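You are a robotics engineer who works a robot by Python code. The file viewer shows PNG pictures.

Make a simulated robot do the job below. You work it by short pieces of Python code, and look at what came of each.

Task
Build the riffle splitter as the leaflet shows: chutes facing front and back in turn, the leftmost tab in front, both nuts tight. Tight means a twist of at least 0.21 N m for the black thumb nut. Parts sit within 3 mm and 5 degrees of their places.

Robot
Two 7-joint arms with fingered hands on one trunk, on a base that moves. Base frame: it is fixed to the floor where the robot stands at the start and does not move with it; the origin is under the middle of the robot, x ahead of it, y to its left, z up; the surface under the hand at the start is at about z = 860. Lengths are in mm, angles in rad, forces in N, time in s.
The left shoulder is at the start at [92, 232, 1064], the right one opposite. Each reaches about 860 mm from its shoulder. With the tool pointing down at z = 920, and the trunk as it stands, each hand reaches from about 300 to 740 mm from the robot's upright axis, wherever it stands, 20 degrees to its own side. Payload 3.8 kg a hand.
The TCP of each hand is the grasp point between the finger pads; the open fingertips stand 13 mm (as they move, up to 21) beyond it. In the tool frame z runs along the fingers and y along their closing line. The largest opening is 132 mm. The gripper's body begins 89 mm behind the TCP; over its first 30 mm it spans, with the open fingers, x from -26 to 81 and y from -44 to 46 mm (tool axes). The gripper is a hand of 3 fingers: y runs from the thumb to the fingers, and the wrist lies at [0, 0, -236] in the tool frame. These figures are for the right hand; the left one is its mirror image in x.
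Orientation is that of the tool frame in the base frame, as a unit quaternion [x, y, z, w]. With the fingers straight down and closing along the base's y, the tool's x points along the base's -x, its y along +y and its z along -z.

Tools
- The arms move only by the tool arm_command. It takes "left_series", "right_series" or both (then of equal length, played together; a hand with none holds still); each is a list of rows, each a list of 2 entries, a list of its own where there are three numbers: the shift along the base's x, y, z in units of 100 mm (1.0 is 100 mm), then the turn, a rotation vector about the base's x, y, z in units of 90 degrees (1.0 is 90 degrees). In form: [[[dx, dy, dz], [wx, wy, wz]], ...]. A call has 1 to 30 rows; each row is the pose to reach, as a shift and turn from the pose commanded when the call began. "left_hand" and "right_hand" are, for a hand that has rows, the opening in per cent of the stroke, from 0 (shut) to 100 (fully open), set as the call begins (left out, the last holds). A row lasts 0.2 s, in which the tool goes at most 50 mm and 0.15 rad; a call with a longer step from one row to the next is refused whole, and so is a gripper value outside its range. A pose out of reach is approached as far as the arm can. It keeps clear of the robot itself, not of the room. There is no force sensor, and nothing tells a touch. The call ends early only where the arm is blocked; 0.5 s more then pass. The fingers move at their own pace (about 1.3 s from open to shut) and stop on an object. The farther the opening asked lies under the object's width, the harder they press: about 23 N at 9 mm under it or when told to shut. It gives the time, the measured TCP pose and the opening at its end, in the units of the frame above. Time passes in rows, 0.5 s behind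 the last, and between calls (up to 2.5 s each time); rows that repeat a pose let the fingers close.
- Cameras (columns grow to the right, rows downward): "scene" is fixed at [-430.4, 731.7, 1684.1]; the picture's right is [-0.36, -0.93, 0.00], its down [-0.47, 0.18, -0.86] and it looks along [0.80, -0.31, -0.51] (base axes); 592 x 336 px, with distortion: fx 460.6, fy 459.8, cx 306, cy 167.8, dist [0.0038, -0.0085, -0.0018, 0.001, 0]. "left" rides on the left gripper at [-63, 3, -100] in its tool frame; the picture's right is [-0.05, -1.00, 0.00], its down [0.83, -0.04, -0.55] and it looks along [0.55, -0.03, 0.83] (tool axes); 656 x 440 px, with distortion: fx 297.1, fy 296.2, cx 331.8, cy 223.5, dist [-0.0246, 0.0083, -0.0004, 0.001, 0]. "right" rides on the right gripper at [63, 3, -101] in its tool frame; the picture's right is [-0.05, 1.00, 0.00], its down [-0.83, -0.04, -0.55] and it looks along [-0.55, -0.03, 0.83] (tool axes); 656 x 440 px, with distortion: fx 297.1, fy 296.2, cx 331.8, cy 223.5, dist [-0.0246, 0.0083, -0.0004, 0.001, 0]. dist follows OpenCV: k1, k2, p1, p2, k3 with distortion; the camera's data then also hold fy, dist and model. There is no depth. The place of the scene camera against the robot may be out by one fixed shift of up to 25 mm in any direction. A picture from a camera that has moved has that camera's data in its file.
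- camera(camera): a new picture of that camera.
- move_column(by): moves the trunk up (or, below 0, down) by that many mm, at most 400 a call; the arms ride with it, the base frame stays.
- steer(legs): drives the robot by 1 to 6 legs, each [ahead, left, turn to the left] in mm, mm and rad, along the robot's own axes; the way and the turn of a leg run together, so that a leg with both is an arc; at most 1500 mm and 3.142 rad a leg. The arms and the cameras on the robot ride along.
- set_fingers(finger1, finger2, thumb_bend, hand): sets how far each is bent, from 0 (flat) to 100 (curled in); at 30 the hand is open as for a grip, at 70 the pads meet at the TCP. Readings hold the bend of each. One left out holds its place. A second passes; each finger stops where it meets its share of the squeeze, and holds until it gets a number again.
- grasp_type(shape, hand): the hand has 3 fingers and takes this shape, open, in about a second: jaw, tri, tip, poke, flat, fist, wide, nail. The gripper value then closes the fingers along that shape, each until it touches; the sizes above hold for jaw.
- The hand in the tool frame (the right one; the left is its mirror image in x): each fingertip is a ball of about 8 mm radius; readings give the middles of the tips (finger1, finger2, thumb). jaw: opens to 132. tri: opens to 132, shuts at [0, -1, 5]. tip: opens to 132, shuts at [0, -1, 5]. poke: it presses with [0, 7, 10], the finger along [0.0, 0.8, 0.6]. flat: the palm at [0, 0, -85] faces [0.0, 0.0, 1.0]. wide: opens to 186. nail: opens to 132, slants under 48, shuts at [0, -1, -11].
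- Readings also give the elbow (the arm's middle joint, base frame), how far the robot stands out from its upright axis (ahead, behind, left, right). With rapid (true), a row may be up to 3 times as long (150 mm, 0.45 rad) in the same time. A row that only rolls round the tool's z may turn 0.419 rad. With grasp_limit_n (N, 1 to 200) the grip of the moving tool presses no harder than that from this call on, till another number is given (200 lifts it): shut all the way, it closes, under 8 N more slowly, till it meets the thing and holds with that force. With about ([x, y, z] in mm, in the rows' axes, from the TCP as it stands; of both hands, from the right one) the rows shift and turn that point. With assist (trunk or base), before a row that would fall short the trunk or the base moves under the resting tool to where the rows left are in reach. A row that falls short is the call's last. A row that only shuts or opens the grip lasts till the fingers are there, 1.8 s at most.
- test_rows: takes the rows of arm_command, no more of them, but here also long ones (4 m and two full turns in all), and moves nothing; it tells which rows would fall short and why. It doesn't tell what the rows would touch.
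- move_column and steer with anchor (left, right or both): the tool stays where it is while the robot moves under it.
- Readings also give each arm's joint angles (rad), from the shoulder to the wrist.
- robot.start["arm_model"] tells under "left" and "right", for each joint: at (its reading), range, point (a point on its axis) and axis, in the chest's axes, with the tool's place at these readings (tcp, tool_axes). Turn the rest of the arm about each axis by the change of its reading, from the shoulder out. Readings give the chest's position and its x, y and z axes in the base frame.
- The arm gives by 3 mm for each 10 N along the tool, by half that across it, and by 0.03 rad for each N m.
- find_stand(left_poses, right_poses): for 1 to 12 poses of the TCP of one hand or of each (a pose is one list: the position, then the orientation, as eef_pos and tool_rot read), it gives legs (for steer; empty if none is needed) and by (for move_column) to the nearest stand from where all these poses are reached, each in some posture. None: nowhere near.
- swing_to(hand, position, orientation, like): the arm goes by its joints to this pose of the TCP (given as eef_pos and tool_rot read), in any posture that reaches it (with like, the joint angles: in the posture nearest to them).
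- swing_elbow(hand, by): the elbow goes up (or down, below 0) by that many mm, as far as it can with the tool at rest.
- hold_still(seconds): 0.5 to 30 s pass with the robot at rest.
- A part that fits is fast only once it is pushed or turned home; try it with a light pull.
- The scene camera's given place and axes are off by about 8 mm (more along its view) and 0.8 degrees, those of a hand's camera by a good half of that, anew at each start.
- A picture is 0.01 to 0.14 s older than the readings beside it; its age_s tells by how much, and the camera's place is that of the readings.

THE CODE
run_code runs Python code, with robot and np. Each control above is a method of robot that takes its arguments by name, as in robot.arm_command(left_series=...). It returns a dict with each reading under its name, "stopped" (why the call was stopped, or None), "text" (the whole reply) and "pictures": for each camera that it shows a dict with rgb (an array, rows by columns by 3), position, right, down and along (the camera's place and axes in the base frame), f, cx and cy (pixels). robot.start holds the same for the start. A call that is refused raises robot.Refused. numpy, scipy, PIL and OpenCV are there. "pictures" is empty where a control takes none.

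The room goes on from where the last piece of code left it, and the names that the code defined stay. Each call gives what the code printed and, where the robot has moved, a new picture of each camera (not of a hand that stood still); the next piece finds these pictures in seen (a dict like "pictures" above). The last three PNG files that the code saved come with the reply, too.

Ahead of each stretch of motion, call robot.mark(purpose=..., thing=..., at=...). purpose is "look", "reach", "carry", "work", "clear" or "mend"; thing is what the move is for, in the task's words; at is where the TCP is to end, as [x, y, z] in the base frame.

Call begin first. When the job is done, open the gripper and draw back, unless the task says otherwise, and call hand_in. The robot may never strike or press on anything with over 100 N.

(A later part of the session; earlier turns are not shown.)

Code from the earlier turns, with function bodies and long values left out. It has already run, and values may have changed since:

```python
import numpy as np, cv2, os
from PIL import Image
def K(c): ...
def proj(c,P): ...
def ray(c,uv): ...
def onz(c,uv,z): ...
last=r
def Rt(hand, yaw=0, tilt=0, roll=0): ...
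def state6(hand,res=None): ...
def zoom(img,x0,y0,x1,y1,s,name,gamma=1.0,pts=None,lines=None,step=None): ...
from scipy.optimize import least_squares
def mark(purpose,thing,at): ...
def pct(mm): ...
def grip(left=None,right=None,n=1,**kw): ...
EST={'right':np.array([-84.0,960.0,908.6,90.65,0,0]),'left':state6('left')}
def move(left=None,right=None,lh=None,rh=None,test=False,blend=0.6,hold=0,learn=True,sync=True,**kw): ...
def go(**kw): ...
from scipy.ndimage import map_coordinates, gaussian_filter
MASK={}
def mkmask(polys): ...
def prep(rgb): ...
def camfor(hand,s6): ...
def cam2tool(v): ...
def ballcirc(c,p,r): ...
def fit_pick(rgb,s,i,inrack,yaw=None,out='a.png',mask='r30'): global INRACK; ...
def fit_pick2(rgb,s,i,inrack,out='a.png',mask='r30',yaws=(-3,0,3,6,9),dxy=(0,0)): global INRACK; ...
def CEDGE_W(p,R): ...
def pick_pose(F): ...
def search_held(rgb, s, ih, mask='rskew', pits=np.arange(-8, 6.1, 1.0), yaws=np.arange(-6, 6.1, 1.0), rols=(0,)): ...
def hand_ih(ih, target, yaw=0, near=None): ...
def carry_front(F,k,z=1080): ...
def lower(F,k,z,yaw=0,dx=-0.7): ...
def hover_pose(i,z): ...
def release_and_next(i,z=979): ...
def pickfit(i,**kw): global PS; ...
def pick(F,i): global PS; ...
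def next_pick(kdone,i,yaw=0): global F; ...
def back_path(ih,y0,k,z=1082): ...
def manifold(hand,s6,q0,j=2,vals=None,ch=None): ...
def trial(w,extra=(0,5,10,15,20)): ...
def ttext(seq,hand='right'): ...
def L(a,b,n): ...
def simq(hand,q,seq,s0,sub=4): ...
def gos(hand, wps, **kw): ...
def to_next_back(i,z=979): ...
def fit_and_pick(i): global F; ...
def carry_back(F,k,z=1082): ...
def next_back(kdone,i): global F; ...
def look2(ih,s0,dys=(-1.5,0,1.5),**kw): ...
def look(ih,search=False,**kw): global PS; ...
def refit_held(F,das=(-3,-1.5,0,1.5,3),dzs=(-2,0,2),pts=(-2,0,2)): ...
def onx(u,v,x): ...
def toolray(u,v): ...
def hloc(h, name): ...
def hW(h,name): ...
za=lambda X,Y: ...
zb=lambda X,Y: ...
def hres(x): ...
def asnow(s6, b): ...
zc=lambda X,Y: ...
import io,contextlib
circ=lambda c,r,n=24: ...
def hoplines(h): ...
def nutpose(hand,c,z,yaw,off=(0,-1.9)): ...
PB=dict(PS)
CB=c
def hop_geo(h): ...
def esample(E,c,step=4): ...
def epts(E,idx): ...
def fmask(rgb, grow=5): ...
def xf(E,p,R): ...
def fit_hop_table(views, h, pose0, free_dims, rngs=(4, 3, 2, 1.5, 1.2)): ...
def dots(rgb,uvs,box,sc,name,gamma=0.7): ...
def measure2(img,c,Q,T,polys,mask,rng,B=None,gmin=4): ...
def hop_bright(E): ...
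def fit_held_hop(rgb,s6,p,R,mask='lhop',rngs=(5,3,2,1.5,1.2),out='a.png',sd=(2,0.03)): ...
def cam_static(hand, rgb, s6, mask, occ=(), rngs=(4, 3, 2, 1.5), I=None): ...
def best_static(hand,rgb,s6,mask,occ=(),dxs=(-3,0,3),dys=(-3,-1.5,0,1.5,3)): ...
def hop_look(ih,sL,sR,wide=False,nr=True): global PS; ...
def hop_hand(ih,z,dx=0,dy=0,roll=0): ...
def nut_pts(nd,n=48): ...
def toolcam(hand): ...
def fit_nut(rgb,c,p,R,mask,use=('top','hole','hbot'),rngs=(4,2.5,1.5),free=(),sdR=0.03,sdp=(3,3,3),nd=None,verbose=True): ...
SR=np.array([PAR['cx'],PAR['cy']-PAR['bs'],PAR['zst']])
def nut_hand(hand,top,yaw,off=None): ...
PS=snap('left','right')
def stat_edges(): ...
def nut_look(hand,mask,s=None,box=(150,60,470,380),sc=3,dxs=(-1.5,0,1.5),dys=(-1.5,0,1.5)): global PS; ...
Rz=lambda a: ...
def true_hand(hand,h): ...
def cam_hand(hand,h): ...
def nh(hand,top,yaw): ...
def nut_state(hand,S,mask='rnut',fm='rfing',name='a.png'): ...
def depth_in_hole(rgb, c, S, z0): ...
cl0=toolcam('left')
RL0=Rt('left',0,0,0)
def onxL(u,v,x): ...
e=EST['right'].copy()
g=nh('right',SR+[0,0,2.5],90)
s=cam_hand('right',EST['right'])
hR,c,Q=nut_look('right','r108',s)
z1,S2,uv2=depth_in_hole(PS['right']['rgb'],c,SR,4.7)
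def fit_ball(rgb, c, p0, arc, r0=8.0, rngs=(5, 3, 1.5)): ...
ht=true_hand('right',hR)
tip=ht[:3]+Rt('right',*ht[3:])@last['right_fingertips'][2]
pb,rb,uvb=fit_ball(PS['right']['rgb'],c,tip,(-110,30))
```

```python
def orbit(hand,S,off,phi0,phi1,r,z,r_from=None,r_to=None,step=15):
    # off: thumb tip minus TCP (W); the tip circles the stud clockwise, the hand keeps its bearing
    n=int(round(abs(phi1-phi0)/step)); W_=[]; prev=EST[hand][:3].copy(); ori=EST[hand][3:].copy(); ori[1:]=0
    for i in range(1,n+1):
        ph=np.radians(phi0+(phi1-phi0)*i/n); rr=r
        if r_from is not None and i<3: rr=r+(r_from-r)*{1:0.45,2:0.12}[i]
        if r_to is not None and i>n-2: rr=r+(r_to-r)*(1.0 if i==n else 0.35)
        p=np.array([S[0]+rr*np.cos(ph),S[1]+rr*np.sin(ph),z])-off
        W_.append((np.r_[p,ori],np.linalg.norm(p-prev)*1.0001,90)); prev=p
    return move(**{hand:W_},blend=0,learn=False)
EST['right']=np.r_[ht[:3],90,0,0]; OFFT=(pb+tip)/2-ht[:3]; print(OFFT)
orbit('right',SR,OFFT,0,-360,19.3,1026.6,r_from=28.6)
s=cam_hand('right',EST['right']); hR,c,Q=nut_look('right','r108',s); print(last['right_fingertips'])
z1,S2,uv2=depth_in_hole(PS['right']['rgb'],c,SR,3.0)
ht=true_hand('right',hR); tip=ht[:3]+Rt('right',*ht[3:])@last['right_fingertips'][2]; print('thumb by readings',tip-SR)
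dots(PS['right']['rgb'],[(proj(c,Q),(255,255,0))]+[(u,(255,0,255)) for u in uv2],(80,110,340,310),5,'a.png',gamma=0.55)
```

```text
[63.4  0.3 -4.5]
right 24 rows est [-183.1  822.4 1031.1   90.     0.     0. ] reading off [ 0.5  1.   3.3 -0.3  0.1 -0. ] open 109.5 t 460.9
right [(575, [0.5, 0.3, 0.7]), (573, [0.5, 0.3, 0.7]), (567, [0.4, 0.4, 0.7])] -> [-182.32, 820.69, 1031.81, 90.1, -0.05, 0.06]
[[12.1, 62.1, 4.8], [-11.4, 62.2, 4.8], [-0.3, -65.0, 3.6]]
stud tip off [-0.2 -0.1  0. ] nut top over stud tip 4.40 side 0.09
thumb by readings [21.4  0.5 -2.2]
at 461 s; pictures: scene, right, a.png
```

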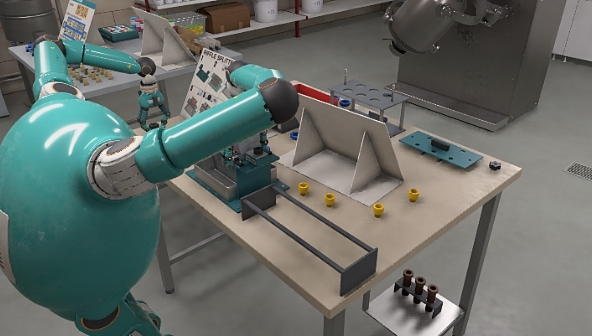

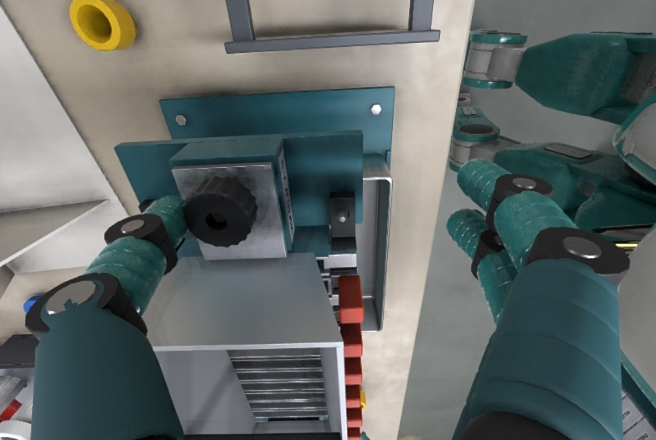

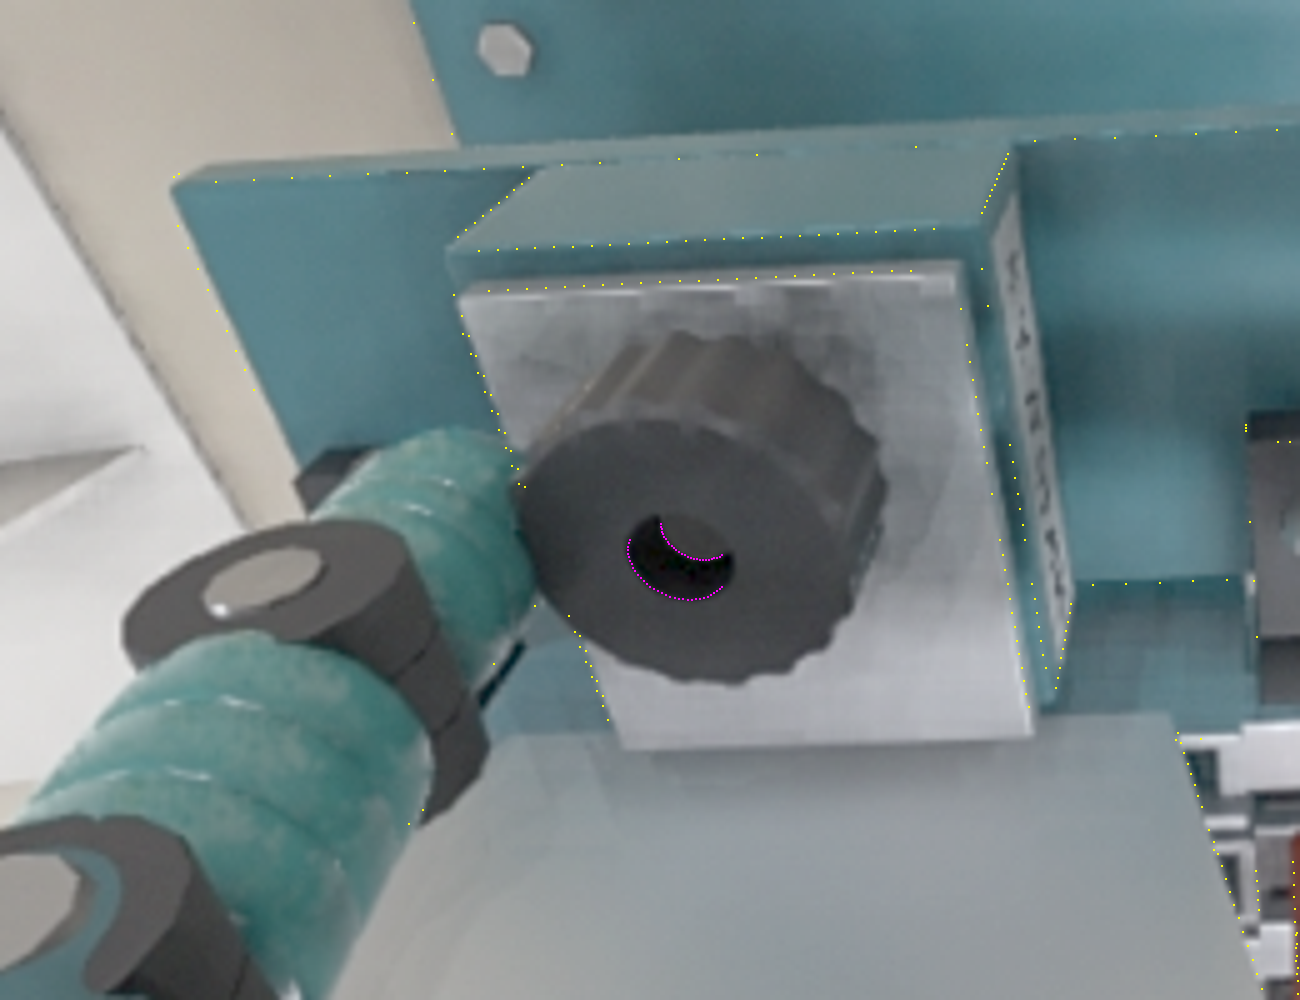

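```python
def knurl(rgb,c,top,name=None,arcs=None):
    # unroll the nut's side and the rim round its top face
    I=255*(rgb.astype(float).mean(2)/255)**0.6; a=np.radians(np.arange(0,360,0.5)); rs=np.arange(10,16.01,0.1); out=[]
    for dz in (0,-1.2):
        Q=np.stack([top[0]+np.outer(rs,np.cos(a)),top[1]+np.outer(rs,np.sin(a)),np.full((len(rs),len(a)),top[2]+dz)],-1); uv=proj(c,Q.reshape(-1,3))
        out.append(map_coordinates(I,[uv[:,1],uv[:,0]],order=3,mode='nearest').reshape(len(rs),-1))
    zs=np.arange(0,-14.1,-0.2)
    Q=np.stack([top[0]+13.4*np.outer(zs*0+1,np.cos(a)),top[1]+13.4*np.outer(zs*0+1,np.sin(a)),top[2]+np.outer(zs,a*0+1)],-1); uv=proj(c,Q.reshape(-1,3))
    side=map_coordinates(I,[uv[:,1],uv[:,0]],order=3,mode='nearest').reshape(len(zs),-1)
    return out[1],side
def kphase(rgb,c,top,N=18):
    rim,side=knurl(rgb,c,top); a=np.arange(0,360,0.5); v=c['position']-top; far=np.degrees(np.arctan2(-v[1],-v[0]))
    sel=np.abs((a-far+180)%360-180)<60; prof=rim[30:42].mean(0); prof=prof-gaussian_filter(prof,20,mode='wrap')
    w=sel*np.cos(np.radians(((a-far+180)%360-180)*1.5))**2
    z=-(prof*w*np.exp(1j*N*np.radians(a))).sum()/w.sum()
    return (np.degrees(np.angle(z))/N)%(360/N),abs(z)
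PO1=(PS['right']['rgb'].copy(),c,S2+[0,0,z1])
r1,s1=knurl(*PO1); big=np.r_[r1,s1]; big=np.clip((big-60)*2,0,255)
Image.fromarray(big.astype(np.uint8)).resize((1440,big.shape[0]*3),Image.BICUBIC).save('a.png')
for N in (16,17,18,19,20): print(N,kphase(*PO1,N=N),kphase(PB['right']['rgb'],CB,np.array([273.6,521.4,873.5]),N=N))
```

```text
16 (np.float64(7.273861205566526), np.float64(4.2567325229097275)) (np.float64(12.376802389803814), np.float64(5.463898984877212))
17 (np.float64(10.344713649188646), np.float64(5.2627463151498715)) (np.float64(19.772978891416336), np.float64(7.020426699790717))
18 (np.float64(13.11295372208535), np.float64(5.557618208205007)) (np.float64(6.344140910314533), np.float64(7.695850322709291))
19 (np.float64(15.683404229969653), np.float64(5.110464619336759)) (np.float64(13.280619057929156), np.float64(7.260633246220866))
20 (np.float64(0.14541225156769774), np.float64(4.173231557193999)) (np.float64(1.5249308513177904), np.float64(5.8660227044891275))
at 461 s; pictures: a.png
```

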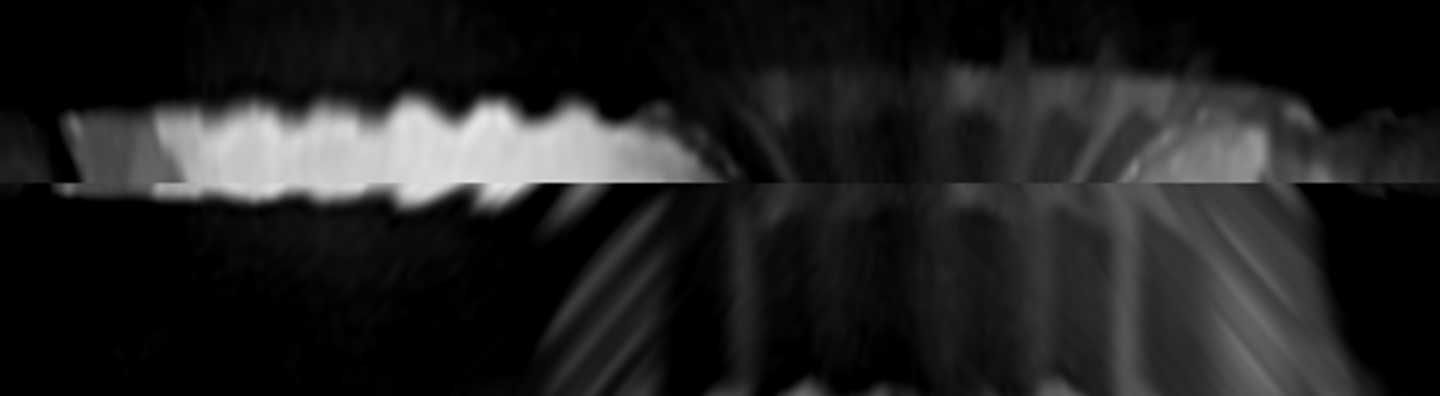

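```python
cprev=camfor('right',np.array([-173.6,820.02,1030.14,90.05,-0.07,0.07]))
q=onz(cprev,[(139.5+X/8,159.5+Y/8) for X,Y in ((830,724),(918,706),(988,663),(1037,605))],SR[2]+4.86-1.2)-SR
print(np.degrees(np.arctan2(q[:,1],q[:,0])),np.hypot(q[:,0],q[:,1]))
q=onz(c,[(79.5+X/5,109.5+Y/5) for X,Y in ((735,685),(793,673),(833,645))],SR[2]+4.4-1.2)-SR
print(np.degrees(np.arctan2(q[:,1],q[:,0])),np.hypot(q[:,0],q[:,1]))
pb2,rb2,_=fit_ball(PS['right']['rgb'],c,tip,(-130,-60)); print(pb2-SR)
zoom(PS['right']['rgb'],130,160,270,260,9,'a.png',gamma=0.5)
```

```text
[ 89.7 111.  132.3 152.6] [13.7 13.6 13.6 13.9]
[ 93.7 116.1 136.1] [13.9 14.2 14.3]
[21.  -0.5 -2.2]
a.png u=129.5+X/9  v=159.5+Y/9
at 461 s; pictures: a.png
```

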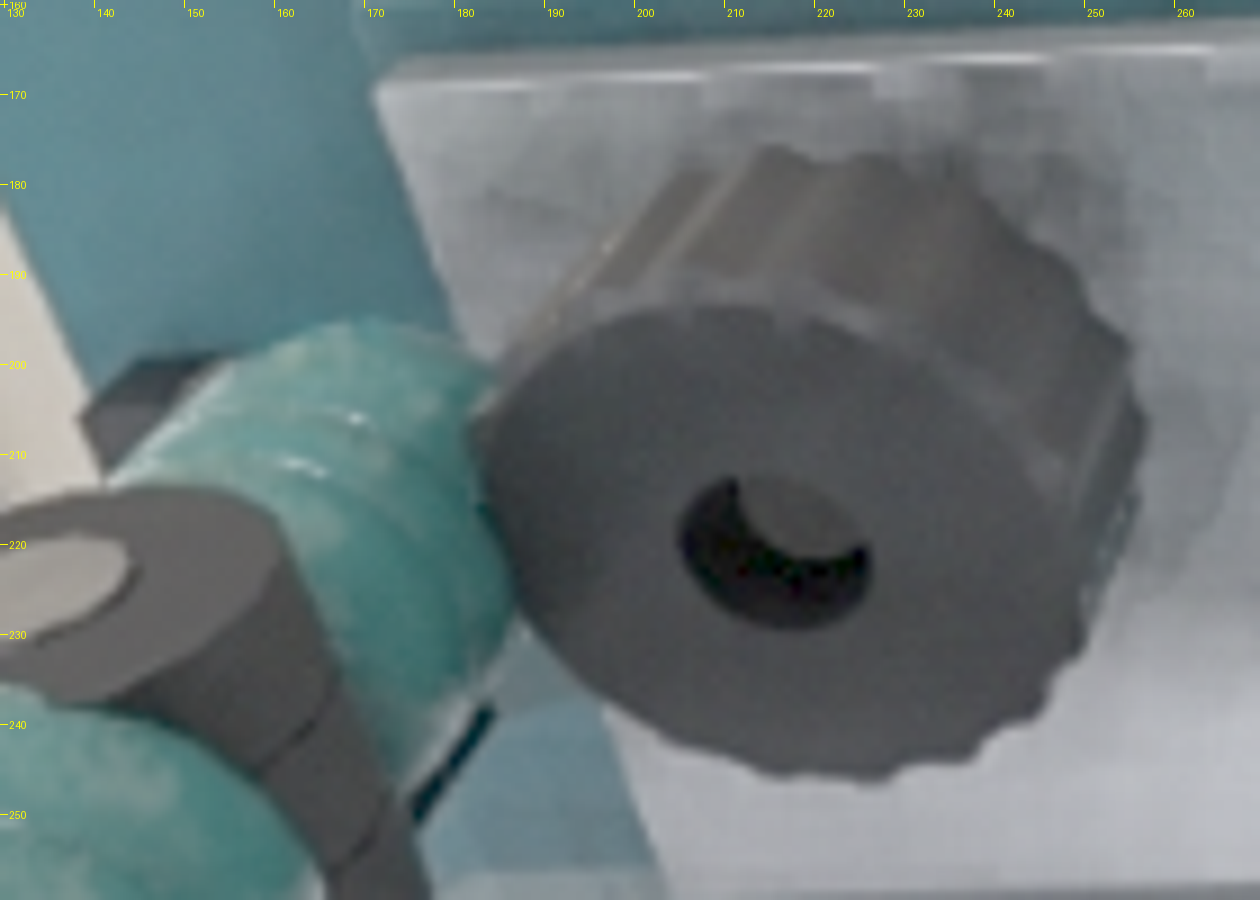

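```python
def orbit(hand,S,off,phi0,phi1,ab,z,r_from=None,r_to=None,step=15):
    # off: thumb tip minus TCP (W); the tip circles the stud clockwise, the hand keeps its bearing
    n=int(round(abs(phi1-phi0)/step)); W_=[]; prev=EST[hand][:3].copy(); ori=EST[hand][3:].copy(); ori[1:]=0
    for i in range(1,n+1):
        ph=np.radians(phi0+(phi1-phi0)*i/n); d=np.array([ab[0]*np.cos(ph),ab[1]*np.sin(ph)]); r=np.linalg.norm(d); rr=r
        if r_from is not None and i<3: rr=r+(r_from-r)*{1:0.4,2:0.1}[i]
        if r_to is not None and i>n-2: rr=r+(r_to-r)*(1.0 if i==n else 0.35)
        p=np.r_[S[:2]+d*rr/r,z]-off
        W_.append((np.r_[p,ori],np.linalg.norm(p-prev)*1.0001,90)); prev=p
    return move(**{hand:W_},blend=0,learn=False)
LOG=[]
def spin_look(hand,S,zg,mask,box=(80,110,340,310)):
    global hR,c,z1,S2,ht
    s=cam_hand(hand,EST[hand]); hR,c,Q=nut_look(hand,mask,s,dxs=(0,1.5),dys=(-1,1))
    z1,S2,uv2=depth_in_hole(PS[hand]['rgb'],c,S,zg)
    ht=true_hand(hand,hR); tip=ht[:3]+Rt(hand,*ht[3:])@last[hand+'_fingertips'][2]
    ph=kphase(PS[hand]['rgb'],c,S2+[0,0,z1]); print('thumb',tip-S,last[hand+'_fingertips'][2],'hand off',ht[:3]-EST[hand][:3],'phase %.1f (%.1f)'%ph)
    LOG.append((hand,PS[hand]['rgb'].copy(),c,z1,ph))
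    dots(PS[hand]['rgb'],[(proj(c,Q),(255,255,0))]+[(u,(255,0,255)) for u in uv2],box,5,'a.png',gamma=0.55)
orbit('right',SR,OFFT,0,-360,(17.0,18.3),1025.8,r_from=19.3)
spin_look('right',SR,3.0,'r108')
```

```text
right 24 rows est [-185.4  822.4 1030.3   90.     0.     0. ] reading off [ 1.6  0.1  5.1 -0.2  0.1 -0.2] open 109.5 t 466.2
right [(596, [2.1, 1.5, 0.8]), (586, [2.1, 1.4, 0.8])] -> [-183.04, 821.83, 1031.1, 89.94, -0.03, -0.25]
stud tip off [-0.3 -0.1  0. ] nut top over stud tip 3.50 side 0.04
thumb [20.7  1.4 -2.6] [-0.3, -65.0, 3.6] hand off [2.1 1.5 0.8] phase 9.5 (4.9)
at 466 s; pictures: scene, a.png
```

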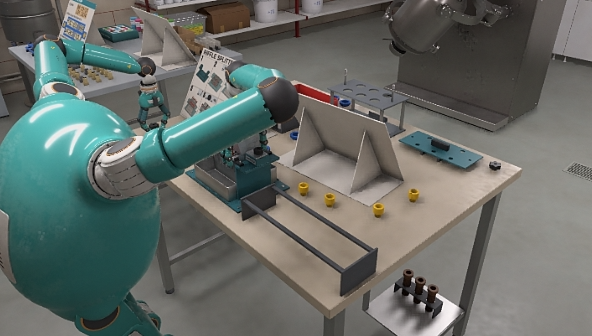

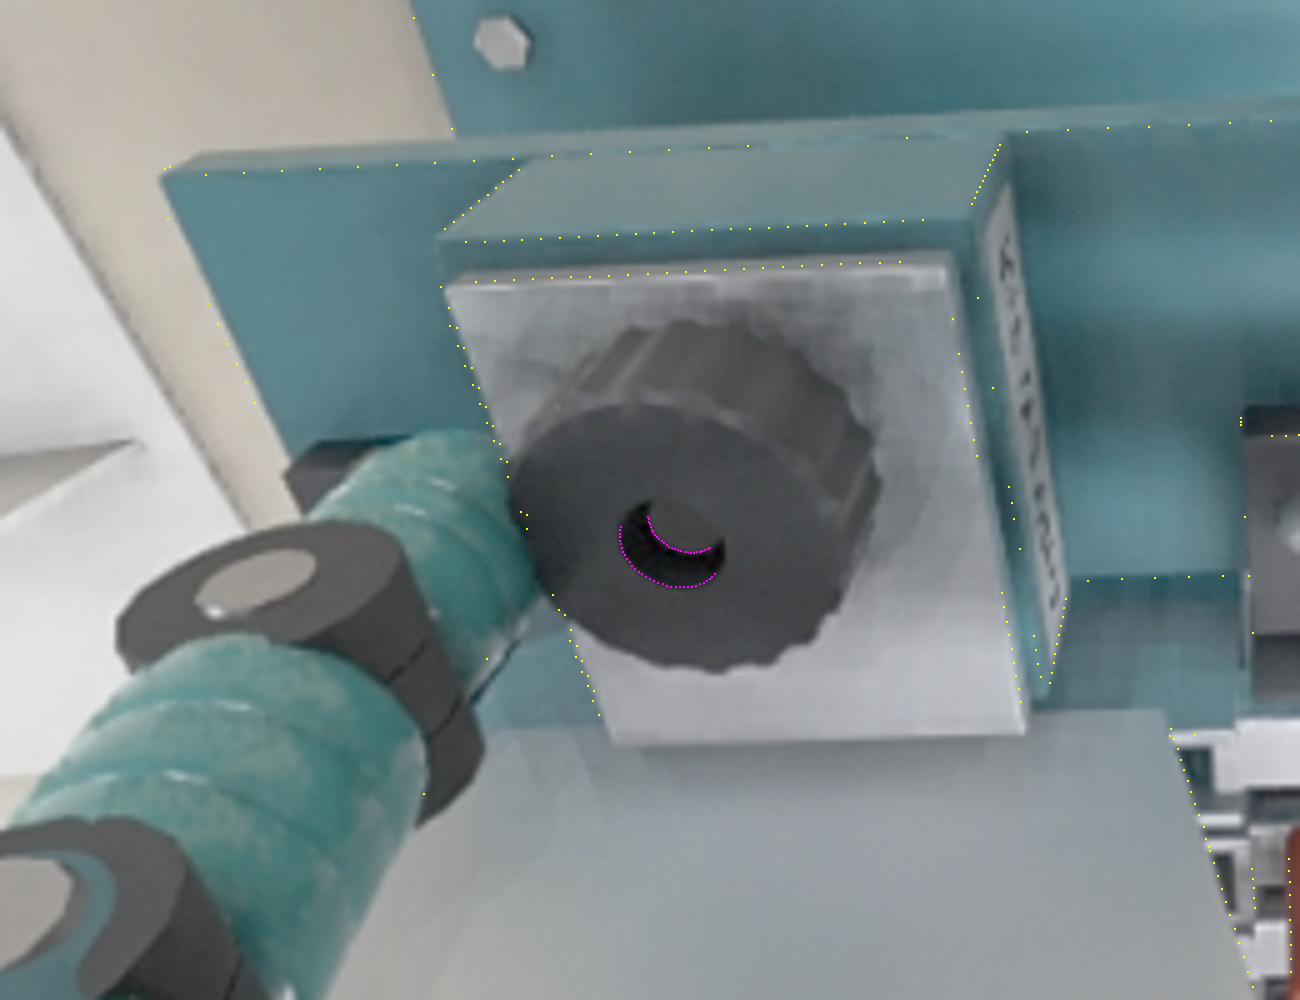

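```python
orbit('right',SR,OFFT,0,-1080,(17.0,18.3),1025.6,step=18)
spin_look('right',SR,1.0,'r108')
```

```text
right 60 rows est [-185.4  822.4 1030.1   90.     0.     0. ] reading off [-0.2 -0.9  3.4 -0.3  0.1 -0.1] open 109.9 t 479.2
right [(626, [0.8, 1.0, 0.4]), (608, [0.9, 0.9, 0.4])] -> [-184.29, 821.34, 1030.5, 90.06, 0.01, -0.07]
stud tip off [-0.   0.1  0. ] nut top over stud tip 0.25 side 0.01
thumb [20.7  0.5 -3.2] [0.3, -66.3, 3.4] hand off [0.8 1.  0.4] phase 13.3 (3.2)
at 479 s; pictures: scene, a.png
```

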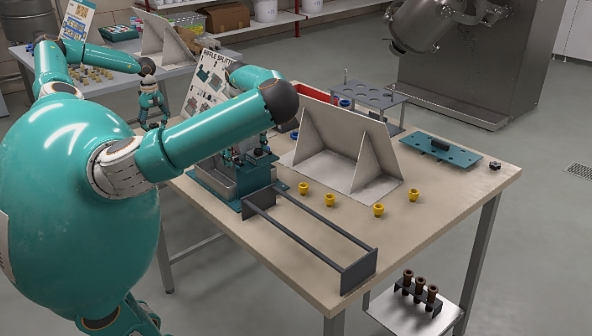

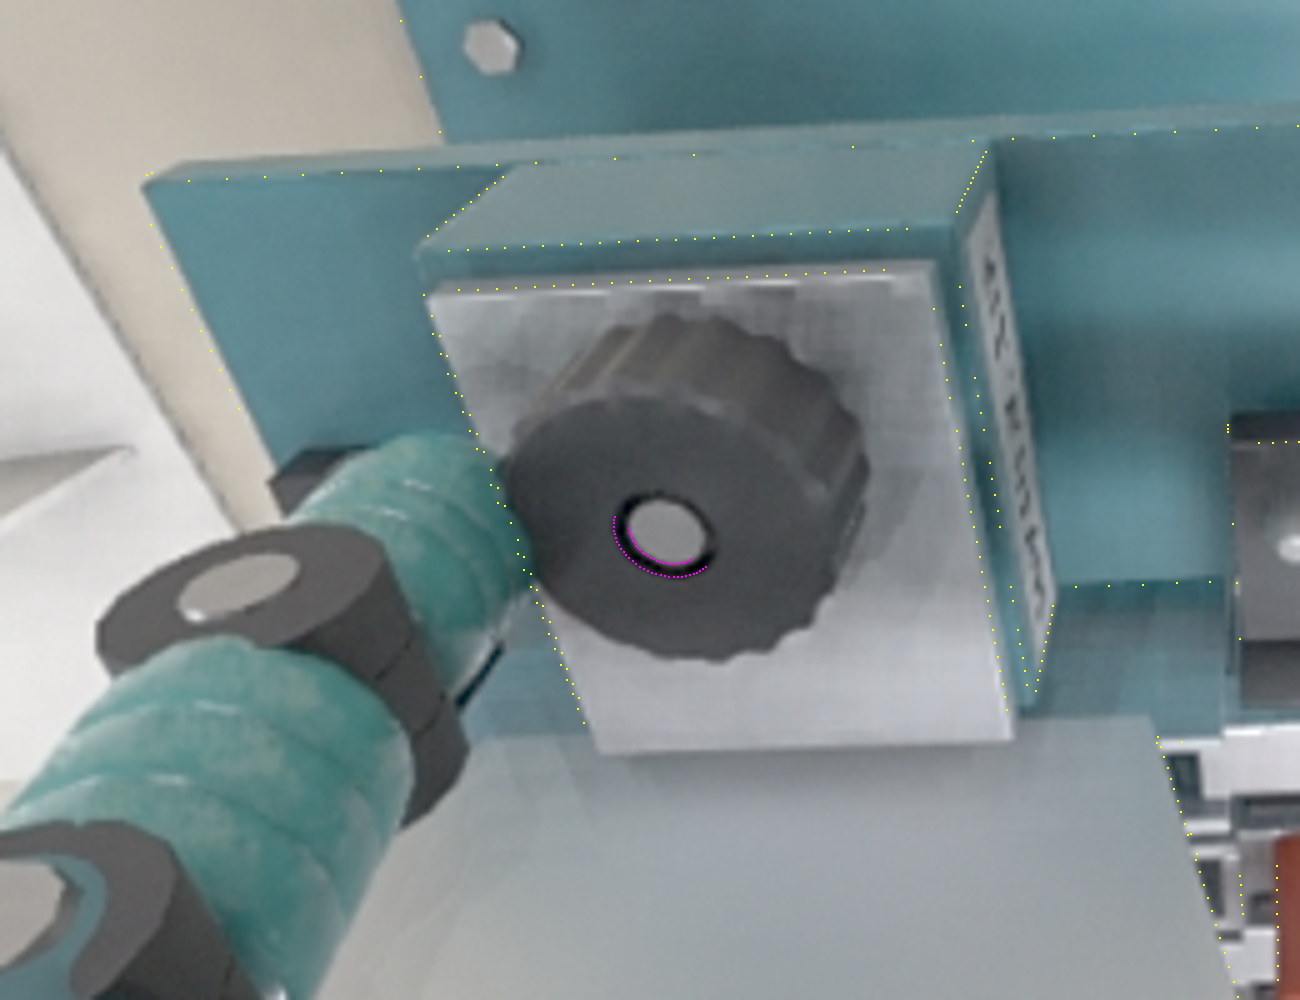

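```python
orbit('right',SR,OFFT,0,-360,(17.0,18.3),1025.4,step=18)
spin_look('right',SR,-0.7,'r108')
```

```text
right 20 rows est [-185.4  822.4 1029.9   90.     0.     0. ] reading off [ 1.1 -0.2  2.6  0.   0.2 -0.3] open 109.0 t 483.7
right [(609, [1.5, 2.1, 0.3]), (597, [1.6, 2.1, 0.3])] -> [-183.61, 822.49, 1030.14, 90.21, 0.07, -0.26]
stud tip off [-0.1  0.   0. ] nut top over stud tip 0.06 side 0.02
thumb [20.1  2.  -2.2] [0.1, -65.0, 2.3] hand off [1.5 2.1 0.3] phase 6.5 (6.6)
at 484 s; pictures: scene, a.png
```

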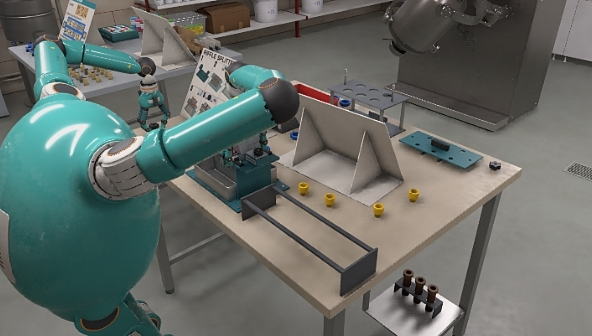

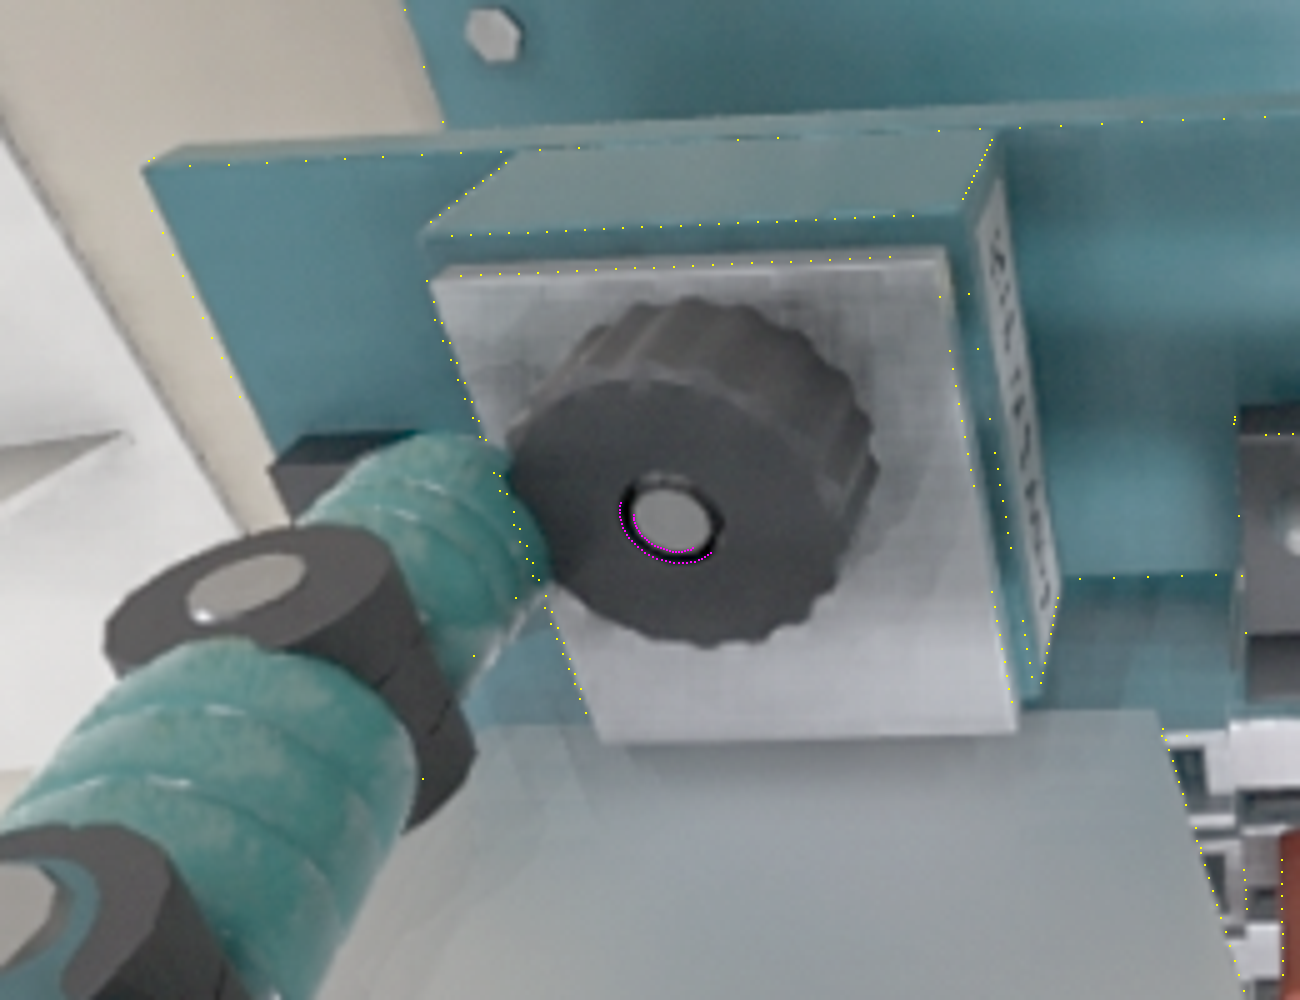

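```python
GOFF={'right':np.array([-0.3,2.3,0]),'left':np.array([0.,-2.3,0])}
def gh(hand,S,z,yaw):
    p=np.r_[S[:2],z]-Rz(yaw)@GOFF[hand]; return np.r_[p,yaw,0,0]
mark('work','right thumb nut: tighten',gh('right',SR,1031,72))
e=EST['right'].copy()
move(right=[(e+[26,0,1,0,0,0],14)],learn=False,blend=0.3)
g=gh('right',SR,1031,90)
move(right=[(g,7),(g+[0,0,0,1,0,0],7,0.7),(gh('right',SR,1031,104),7,8),(gh('right',SR,1031,117),7,8)],rh=pct(32),learn=False)
s=cam_hand('right',EST['right']); hR,c,Q=nut_look('right','r30',s,dxs=(0,1.5),dys=(-1,1))
z1,S2,uv2=depth_in_hole(PS['right']['rgb'],c,SR,0); ht=true_hand('right',hR)
print('phase',kphase(PS['right']['rgb'],c,S2+[0,0,z1]),'nut in tool',Rt('right',*ht[3:]).T@(SR-ht[:3]),last['right_fingertips'])
dots(PS['right']['rgb'],[(proj(c,Q),(255,255,0))]+[(u,(255,0,255)) for u in uv2],(140,120,460,360),4,'a.png',gamma=0.55)
```

```text
right 3 rows est [-159.4  822.4 1030.9   90.     0.     0. ] reading off [-0.9 -0.3  2.  -0.4 -0.1  0.1] open 107.0 t 484.8
right 10 rows est [-137.1  823.9 1031.   117.     0.     0. ] reading off [-2.2 -1.2  3.7 -0.6  0.   0.1] open 31.7 t 487.1
right [(444, [-1.5, 0.3, 0.2]), (439, [-1.3, -1.0, 0.9])] -> [-137.38, 822.56, 1031.2, 116.71, 0.14, -0.15]
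stud tip off [-0.4  0.2  0. ] nut top over stud tip -0.07 side 0.03
phase (np.float64(5.679178417760088), np.float64(19.6507008470773)) nut in tool [1.2 1.1 0.9] [[11.4, 24.2, 4.6], [-12.0, 23.9, 5.1], [0.3, -25.4, 4.0]]
at 487 s; pictures: scene, right, a.png
```

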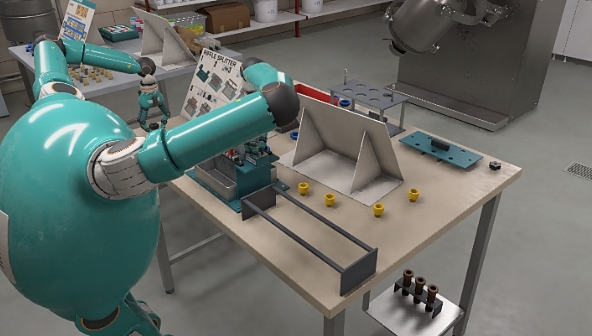

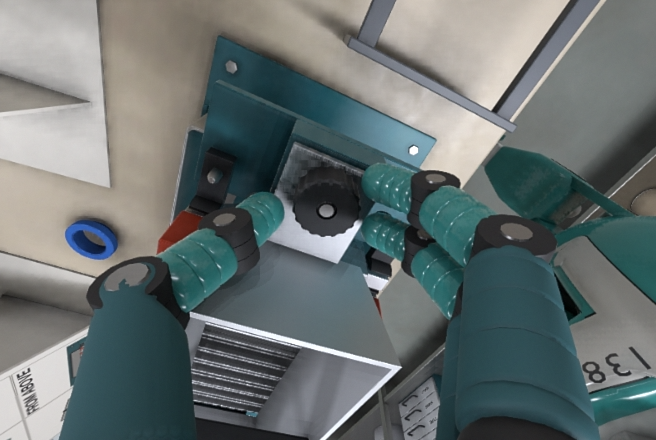

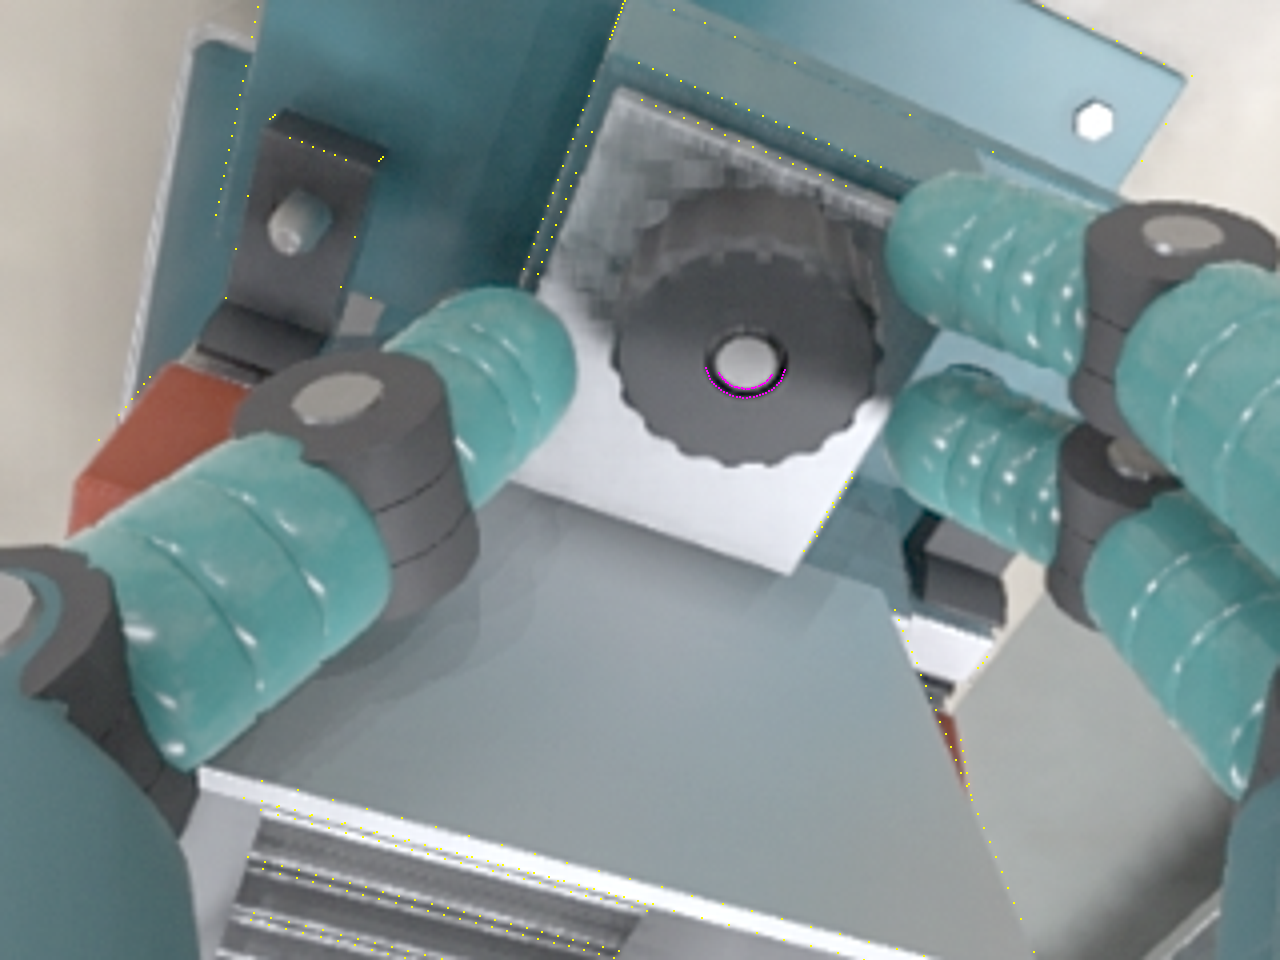

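```python
def twist_look(hand,S,mask):
    global hR,c,z1,S2,ht
    s=cam_hand(hand,EST[hand]); 
    with contextlib.redirect_stdout(io.StringIO()):
        hR,c,Q=nut_look(hand,mask,s,dxs=(-1,1),dys=(-1,1)); z1,S2,uv2=depth_in_hole(PS[hand]['rgb'],c,S,0)
    ht=true_hand(hand,hR); ph=kphase(PS[hand]['rgb'],c,S2+[0,0,z1]); LOG.append((hand,PS[hand]['rgb'].copy(),c,z1,ph))
    print('yaw asked %.1f seen %.2f read %.2f'%(EST[hand][3],ht[3],state6(hand)[3]),'hand off',ht[:3]-EST[hand][:3],'height %.2f'%z1,'phase %.1f (%.1f)'%ph,last[hand+'_fingertips'])
EST['right'][:2]=(EST['right'][:2]+ht[:2])/2
grip(right=0,n=4,grasp_limit_n=200); twist_look('right',SR,'rnut')
go(right=[(gh('right',SR,1031,102),5,5)],learn=False); twist_look('right',SR,'rnut')
ims=[np.array(Image.fromarray((255*(l[1][160:270,260:400]/255.)**0.55).astype(np.uint8)).resize((700,550),Image.BICUBIC)) for l in LOG[-2:]]
Image.fromarray(np.concatenate(ims,1)).save('a.png')
```

```text
right [-138.5  823.3 1034.1  116.3   -0.     0.3] open 19.8 [[11.4, 17.1, 5.1], [-12.2, 15.8, 5.5], [0.4, -18.2, 3.5]] None t 488.9
yaw asked 117.0 seen 116.73 read 116.33 hand off [-0.3  0.  -0.1] height -0.10 phase 6.3 (17.2) [[11.4, 17.1, 5.1], [-12.2, 15.8, 5.5], [0.4, -18.2, 3.5]]
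right 5 rows est [-136.8  823.4 1031.   102.     0.     0. ] reading off [-1.5 -0.4  3.2  0.2  0.2  0.2] open 19.7 t 490.8
yaw asked 102.0 seen 102.61 read 102.19 hand off [-0.9  0.2 -0. ] height -0.08 phase 18.3 (20.4) [[11.4, 17.1, 5.1], [-11.8, 17.0, 4.5], [-0.5, -18.2, 2.5]]
at 491 s; pictures: scene, right, a.png
```

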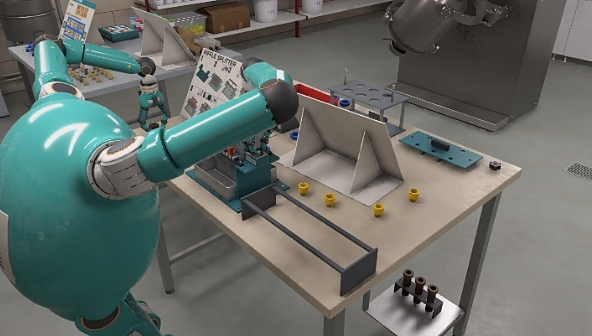

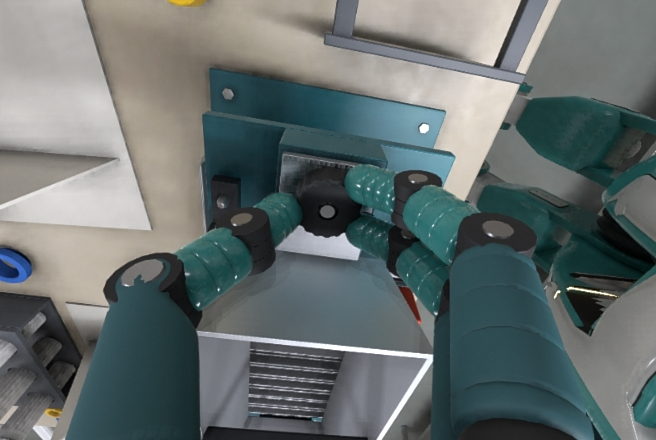

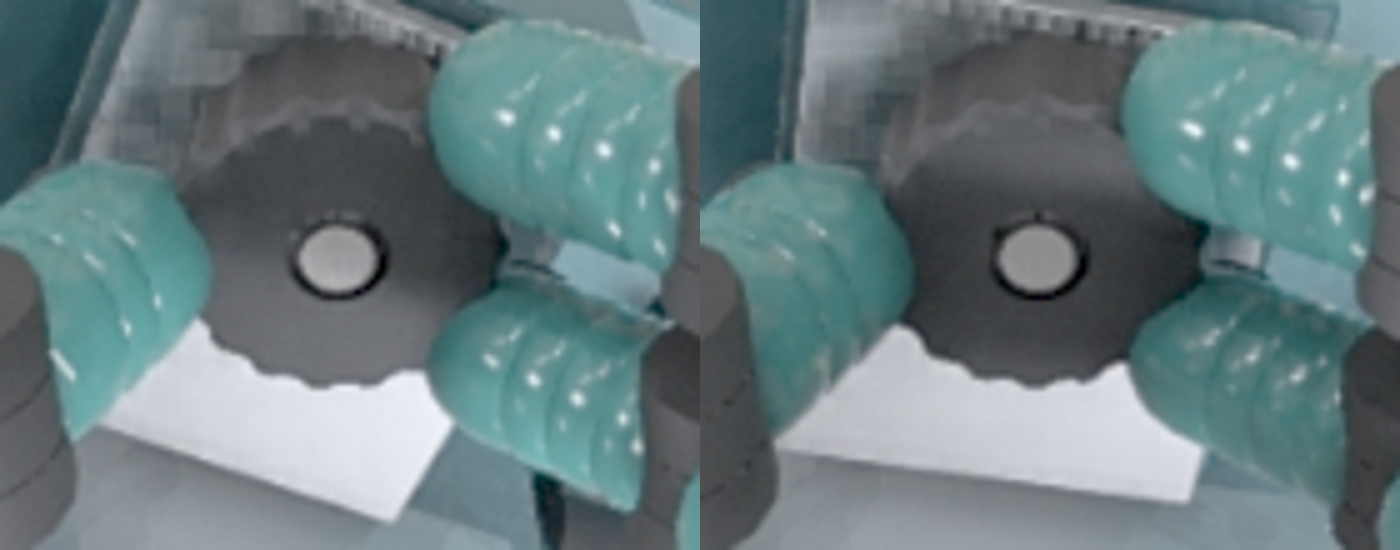

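```python
for y in (87,72):
    go(right=[(gh('right',SR,1031,y),5,5)],learn=False); twist_look('right',SR,'rnut')
ims=[np.array(Image.fromarray((255*(l[1][160:270,260:400]/255.)**0.55).astype(np.uint8)).resize((700,550),Image.BICUBIC)) for l in LOG[-2:]]
Image.fromarray(np.concatenate(ims,1)).save('a.png')
```

```text
right 5 rows est [-136.7  822.8 1031.    87.     0.     0. ] reading off [-1.5 -0.6  3.2  0.3 -0.1 -0.1] open 19.7 t 492.1
yaw asked 87.0 seen 87.30 read 87.26 hand off [-0.5 -0.5  0.3] height 0.06 phase 9.1 (14.4) [[12.0, 16.1, 5.3], [-11.8, 17.0, 4.5], [-0.5, -18.2, 2.5]]
right 5 rows est [-136.7  822.2 1031.    72.     0.     0. ] reading off [-1.5 -3.   2.5  0.3 -0.2  0.3] open 19.8 t 493.4
yaw asked 72.0 seen 72.37 read 72.29 hand off [-0.8 -1.6  0.5] height -0.01 phase 3.2 (4.2) [[12.8, 15.2, 4.2], [-11.7, 17.9, 5.0], [-0.5, -18.2, 2.5]]
at 493 s; pictures: scene, right, a.png
```

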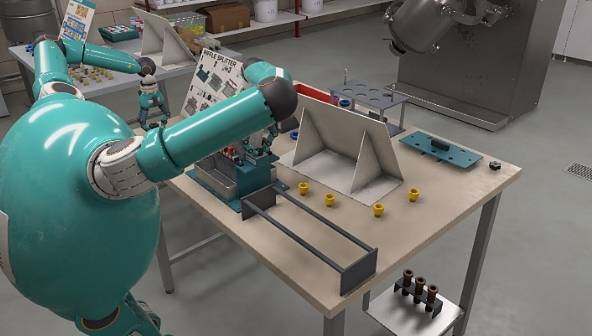

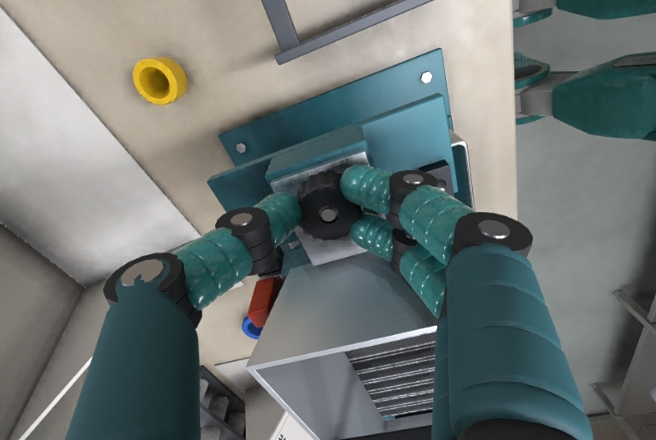

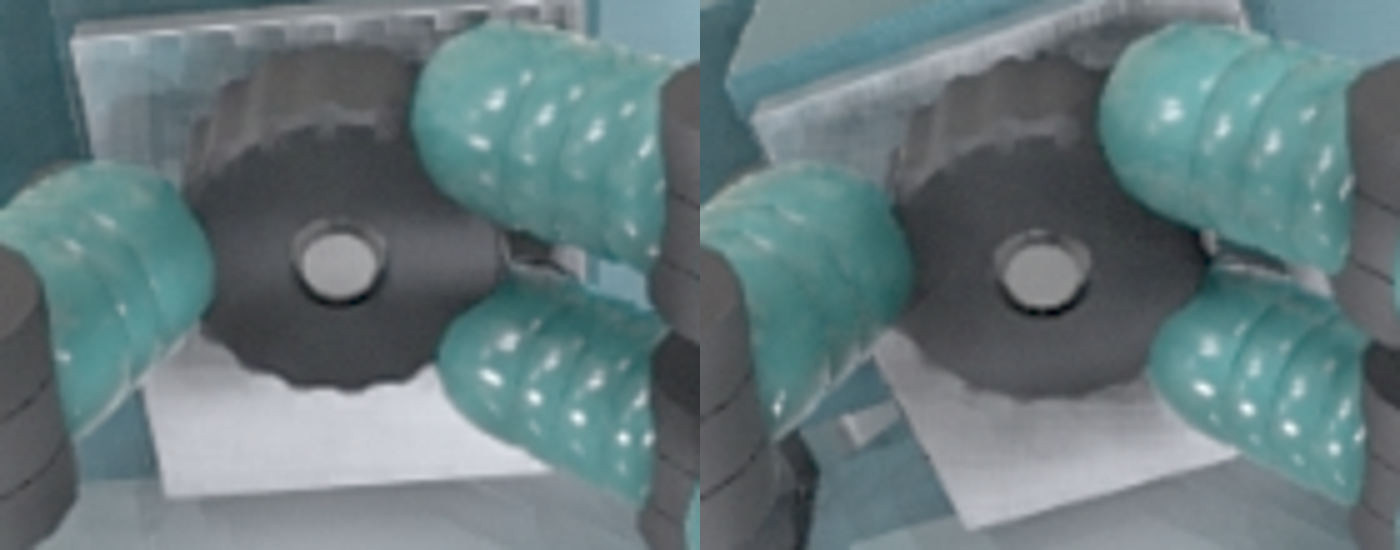

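```python
def regrip(hand,S,y0,y1,z=1031):
    e=EST[hand].copy(); ym=(y0+y1)/2
    move(**{hand:[(e+[0,0,0.3,0,0,0],0.2),(gh(hand,S,z,ym),7,8.2),(gh(hand,S,z,y1),7,8.2)]},**{hand[0]+'h':pct(32)},learn=False)
regrip('right',SR,72,117); twist_look('right',SR,'r30')
EST['right'][:2]=(EST['right'][:2]+ht[:2])/2
grip(right=0,n=4)
for y in (102,87,72):
    go(right=[(gh('right',SR,1031,y),5,5)],learn=False); twist_look('right',SR,'rnut')
ims=[np.array(Image.fromarray((255*(l[1][160:270,260:400]/255.)**0.55).astype(np.uint8)).resize((560,440),Image.BICUBIC)) for l in LOG[-4:]]
Image.fromarray(np.concatenate([np.concatenate(ims[:2],1),np.concatenate(ims[2:],1)],0)).save('a.png')
```

```text
right 9 rows est [-137.1  823.9 1031.   117.     0.     0. ] reading off [-1.6 -1.3  3.5 -0.4  0.1 -0.2] open 31.3 t 496.3
yaw asked 117.0 seen 116.84 read 116.59 hand off [-0.8 -0.   1.1] height -0.04 phase 3.2 (18.4) [[12.0, 23.6, 4.9], [-11.5, 24.0, 6.0], [-0.2, -25.7, 4.0]]
right [-138.7  822.6 1034.4  116.6    0.1   -0. ] open 20.5 [[12.1, 16.4, 4.9], [-11.4, 17.4, 5.2], [-0.6, -18.2, 2.6]] None t 497.8
right 5 rows est [-136.8  823.4 1031.   102.     0.     0. ] reading off [-0.1  0.1  4.4  0.4  0.1 -0. ] open 20.9 t 499.5
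yaw asked 102.0 seen 102.70 read 102.44 hand off [-0.3  0.2  1. ] height -0.06 phase 2.8 (18.9) [[12.1, 16.4, 4.9], [-11.7, 17.9, 5.6], [-0.4, -17.3, 3.8]]
right 5 rows est [-136.7  822.8 1031.    87.     0.     0. ] reading off [-1.5 -3.3  3.1  0.3 -0.1 -0.1] open 20.8 t 500.8
yaw asked 87.0 seen 87.54 read 87.26 hand off [-0.2 -0.8  1.5] height 4.39 phase 4.2 (12.5) [[11.4, 14.6, 4.7], [-12.1, 19.4, 4.6], [-0.4, -17.3, 3.8]]
right 5 rows est [-136.7  822.2 1031.    72.     0.     0. ] reading off [-2.8 -5.9  3.   0.2 -0.3  0.2] open 19.3 t 502.0
yaw asked 72.0 seen 72.41 read 72.18 hand off [-1.8 -3.2  1. ] height -4.28 phase 1.4 (0.1) [[10.9, 10.5, 3.1], [-12.2, 20.0, 5.6], [-0.1, -16.1, 3.5]]
at 502 s; pictures: scene, right, a.png
```

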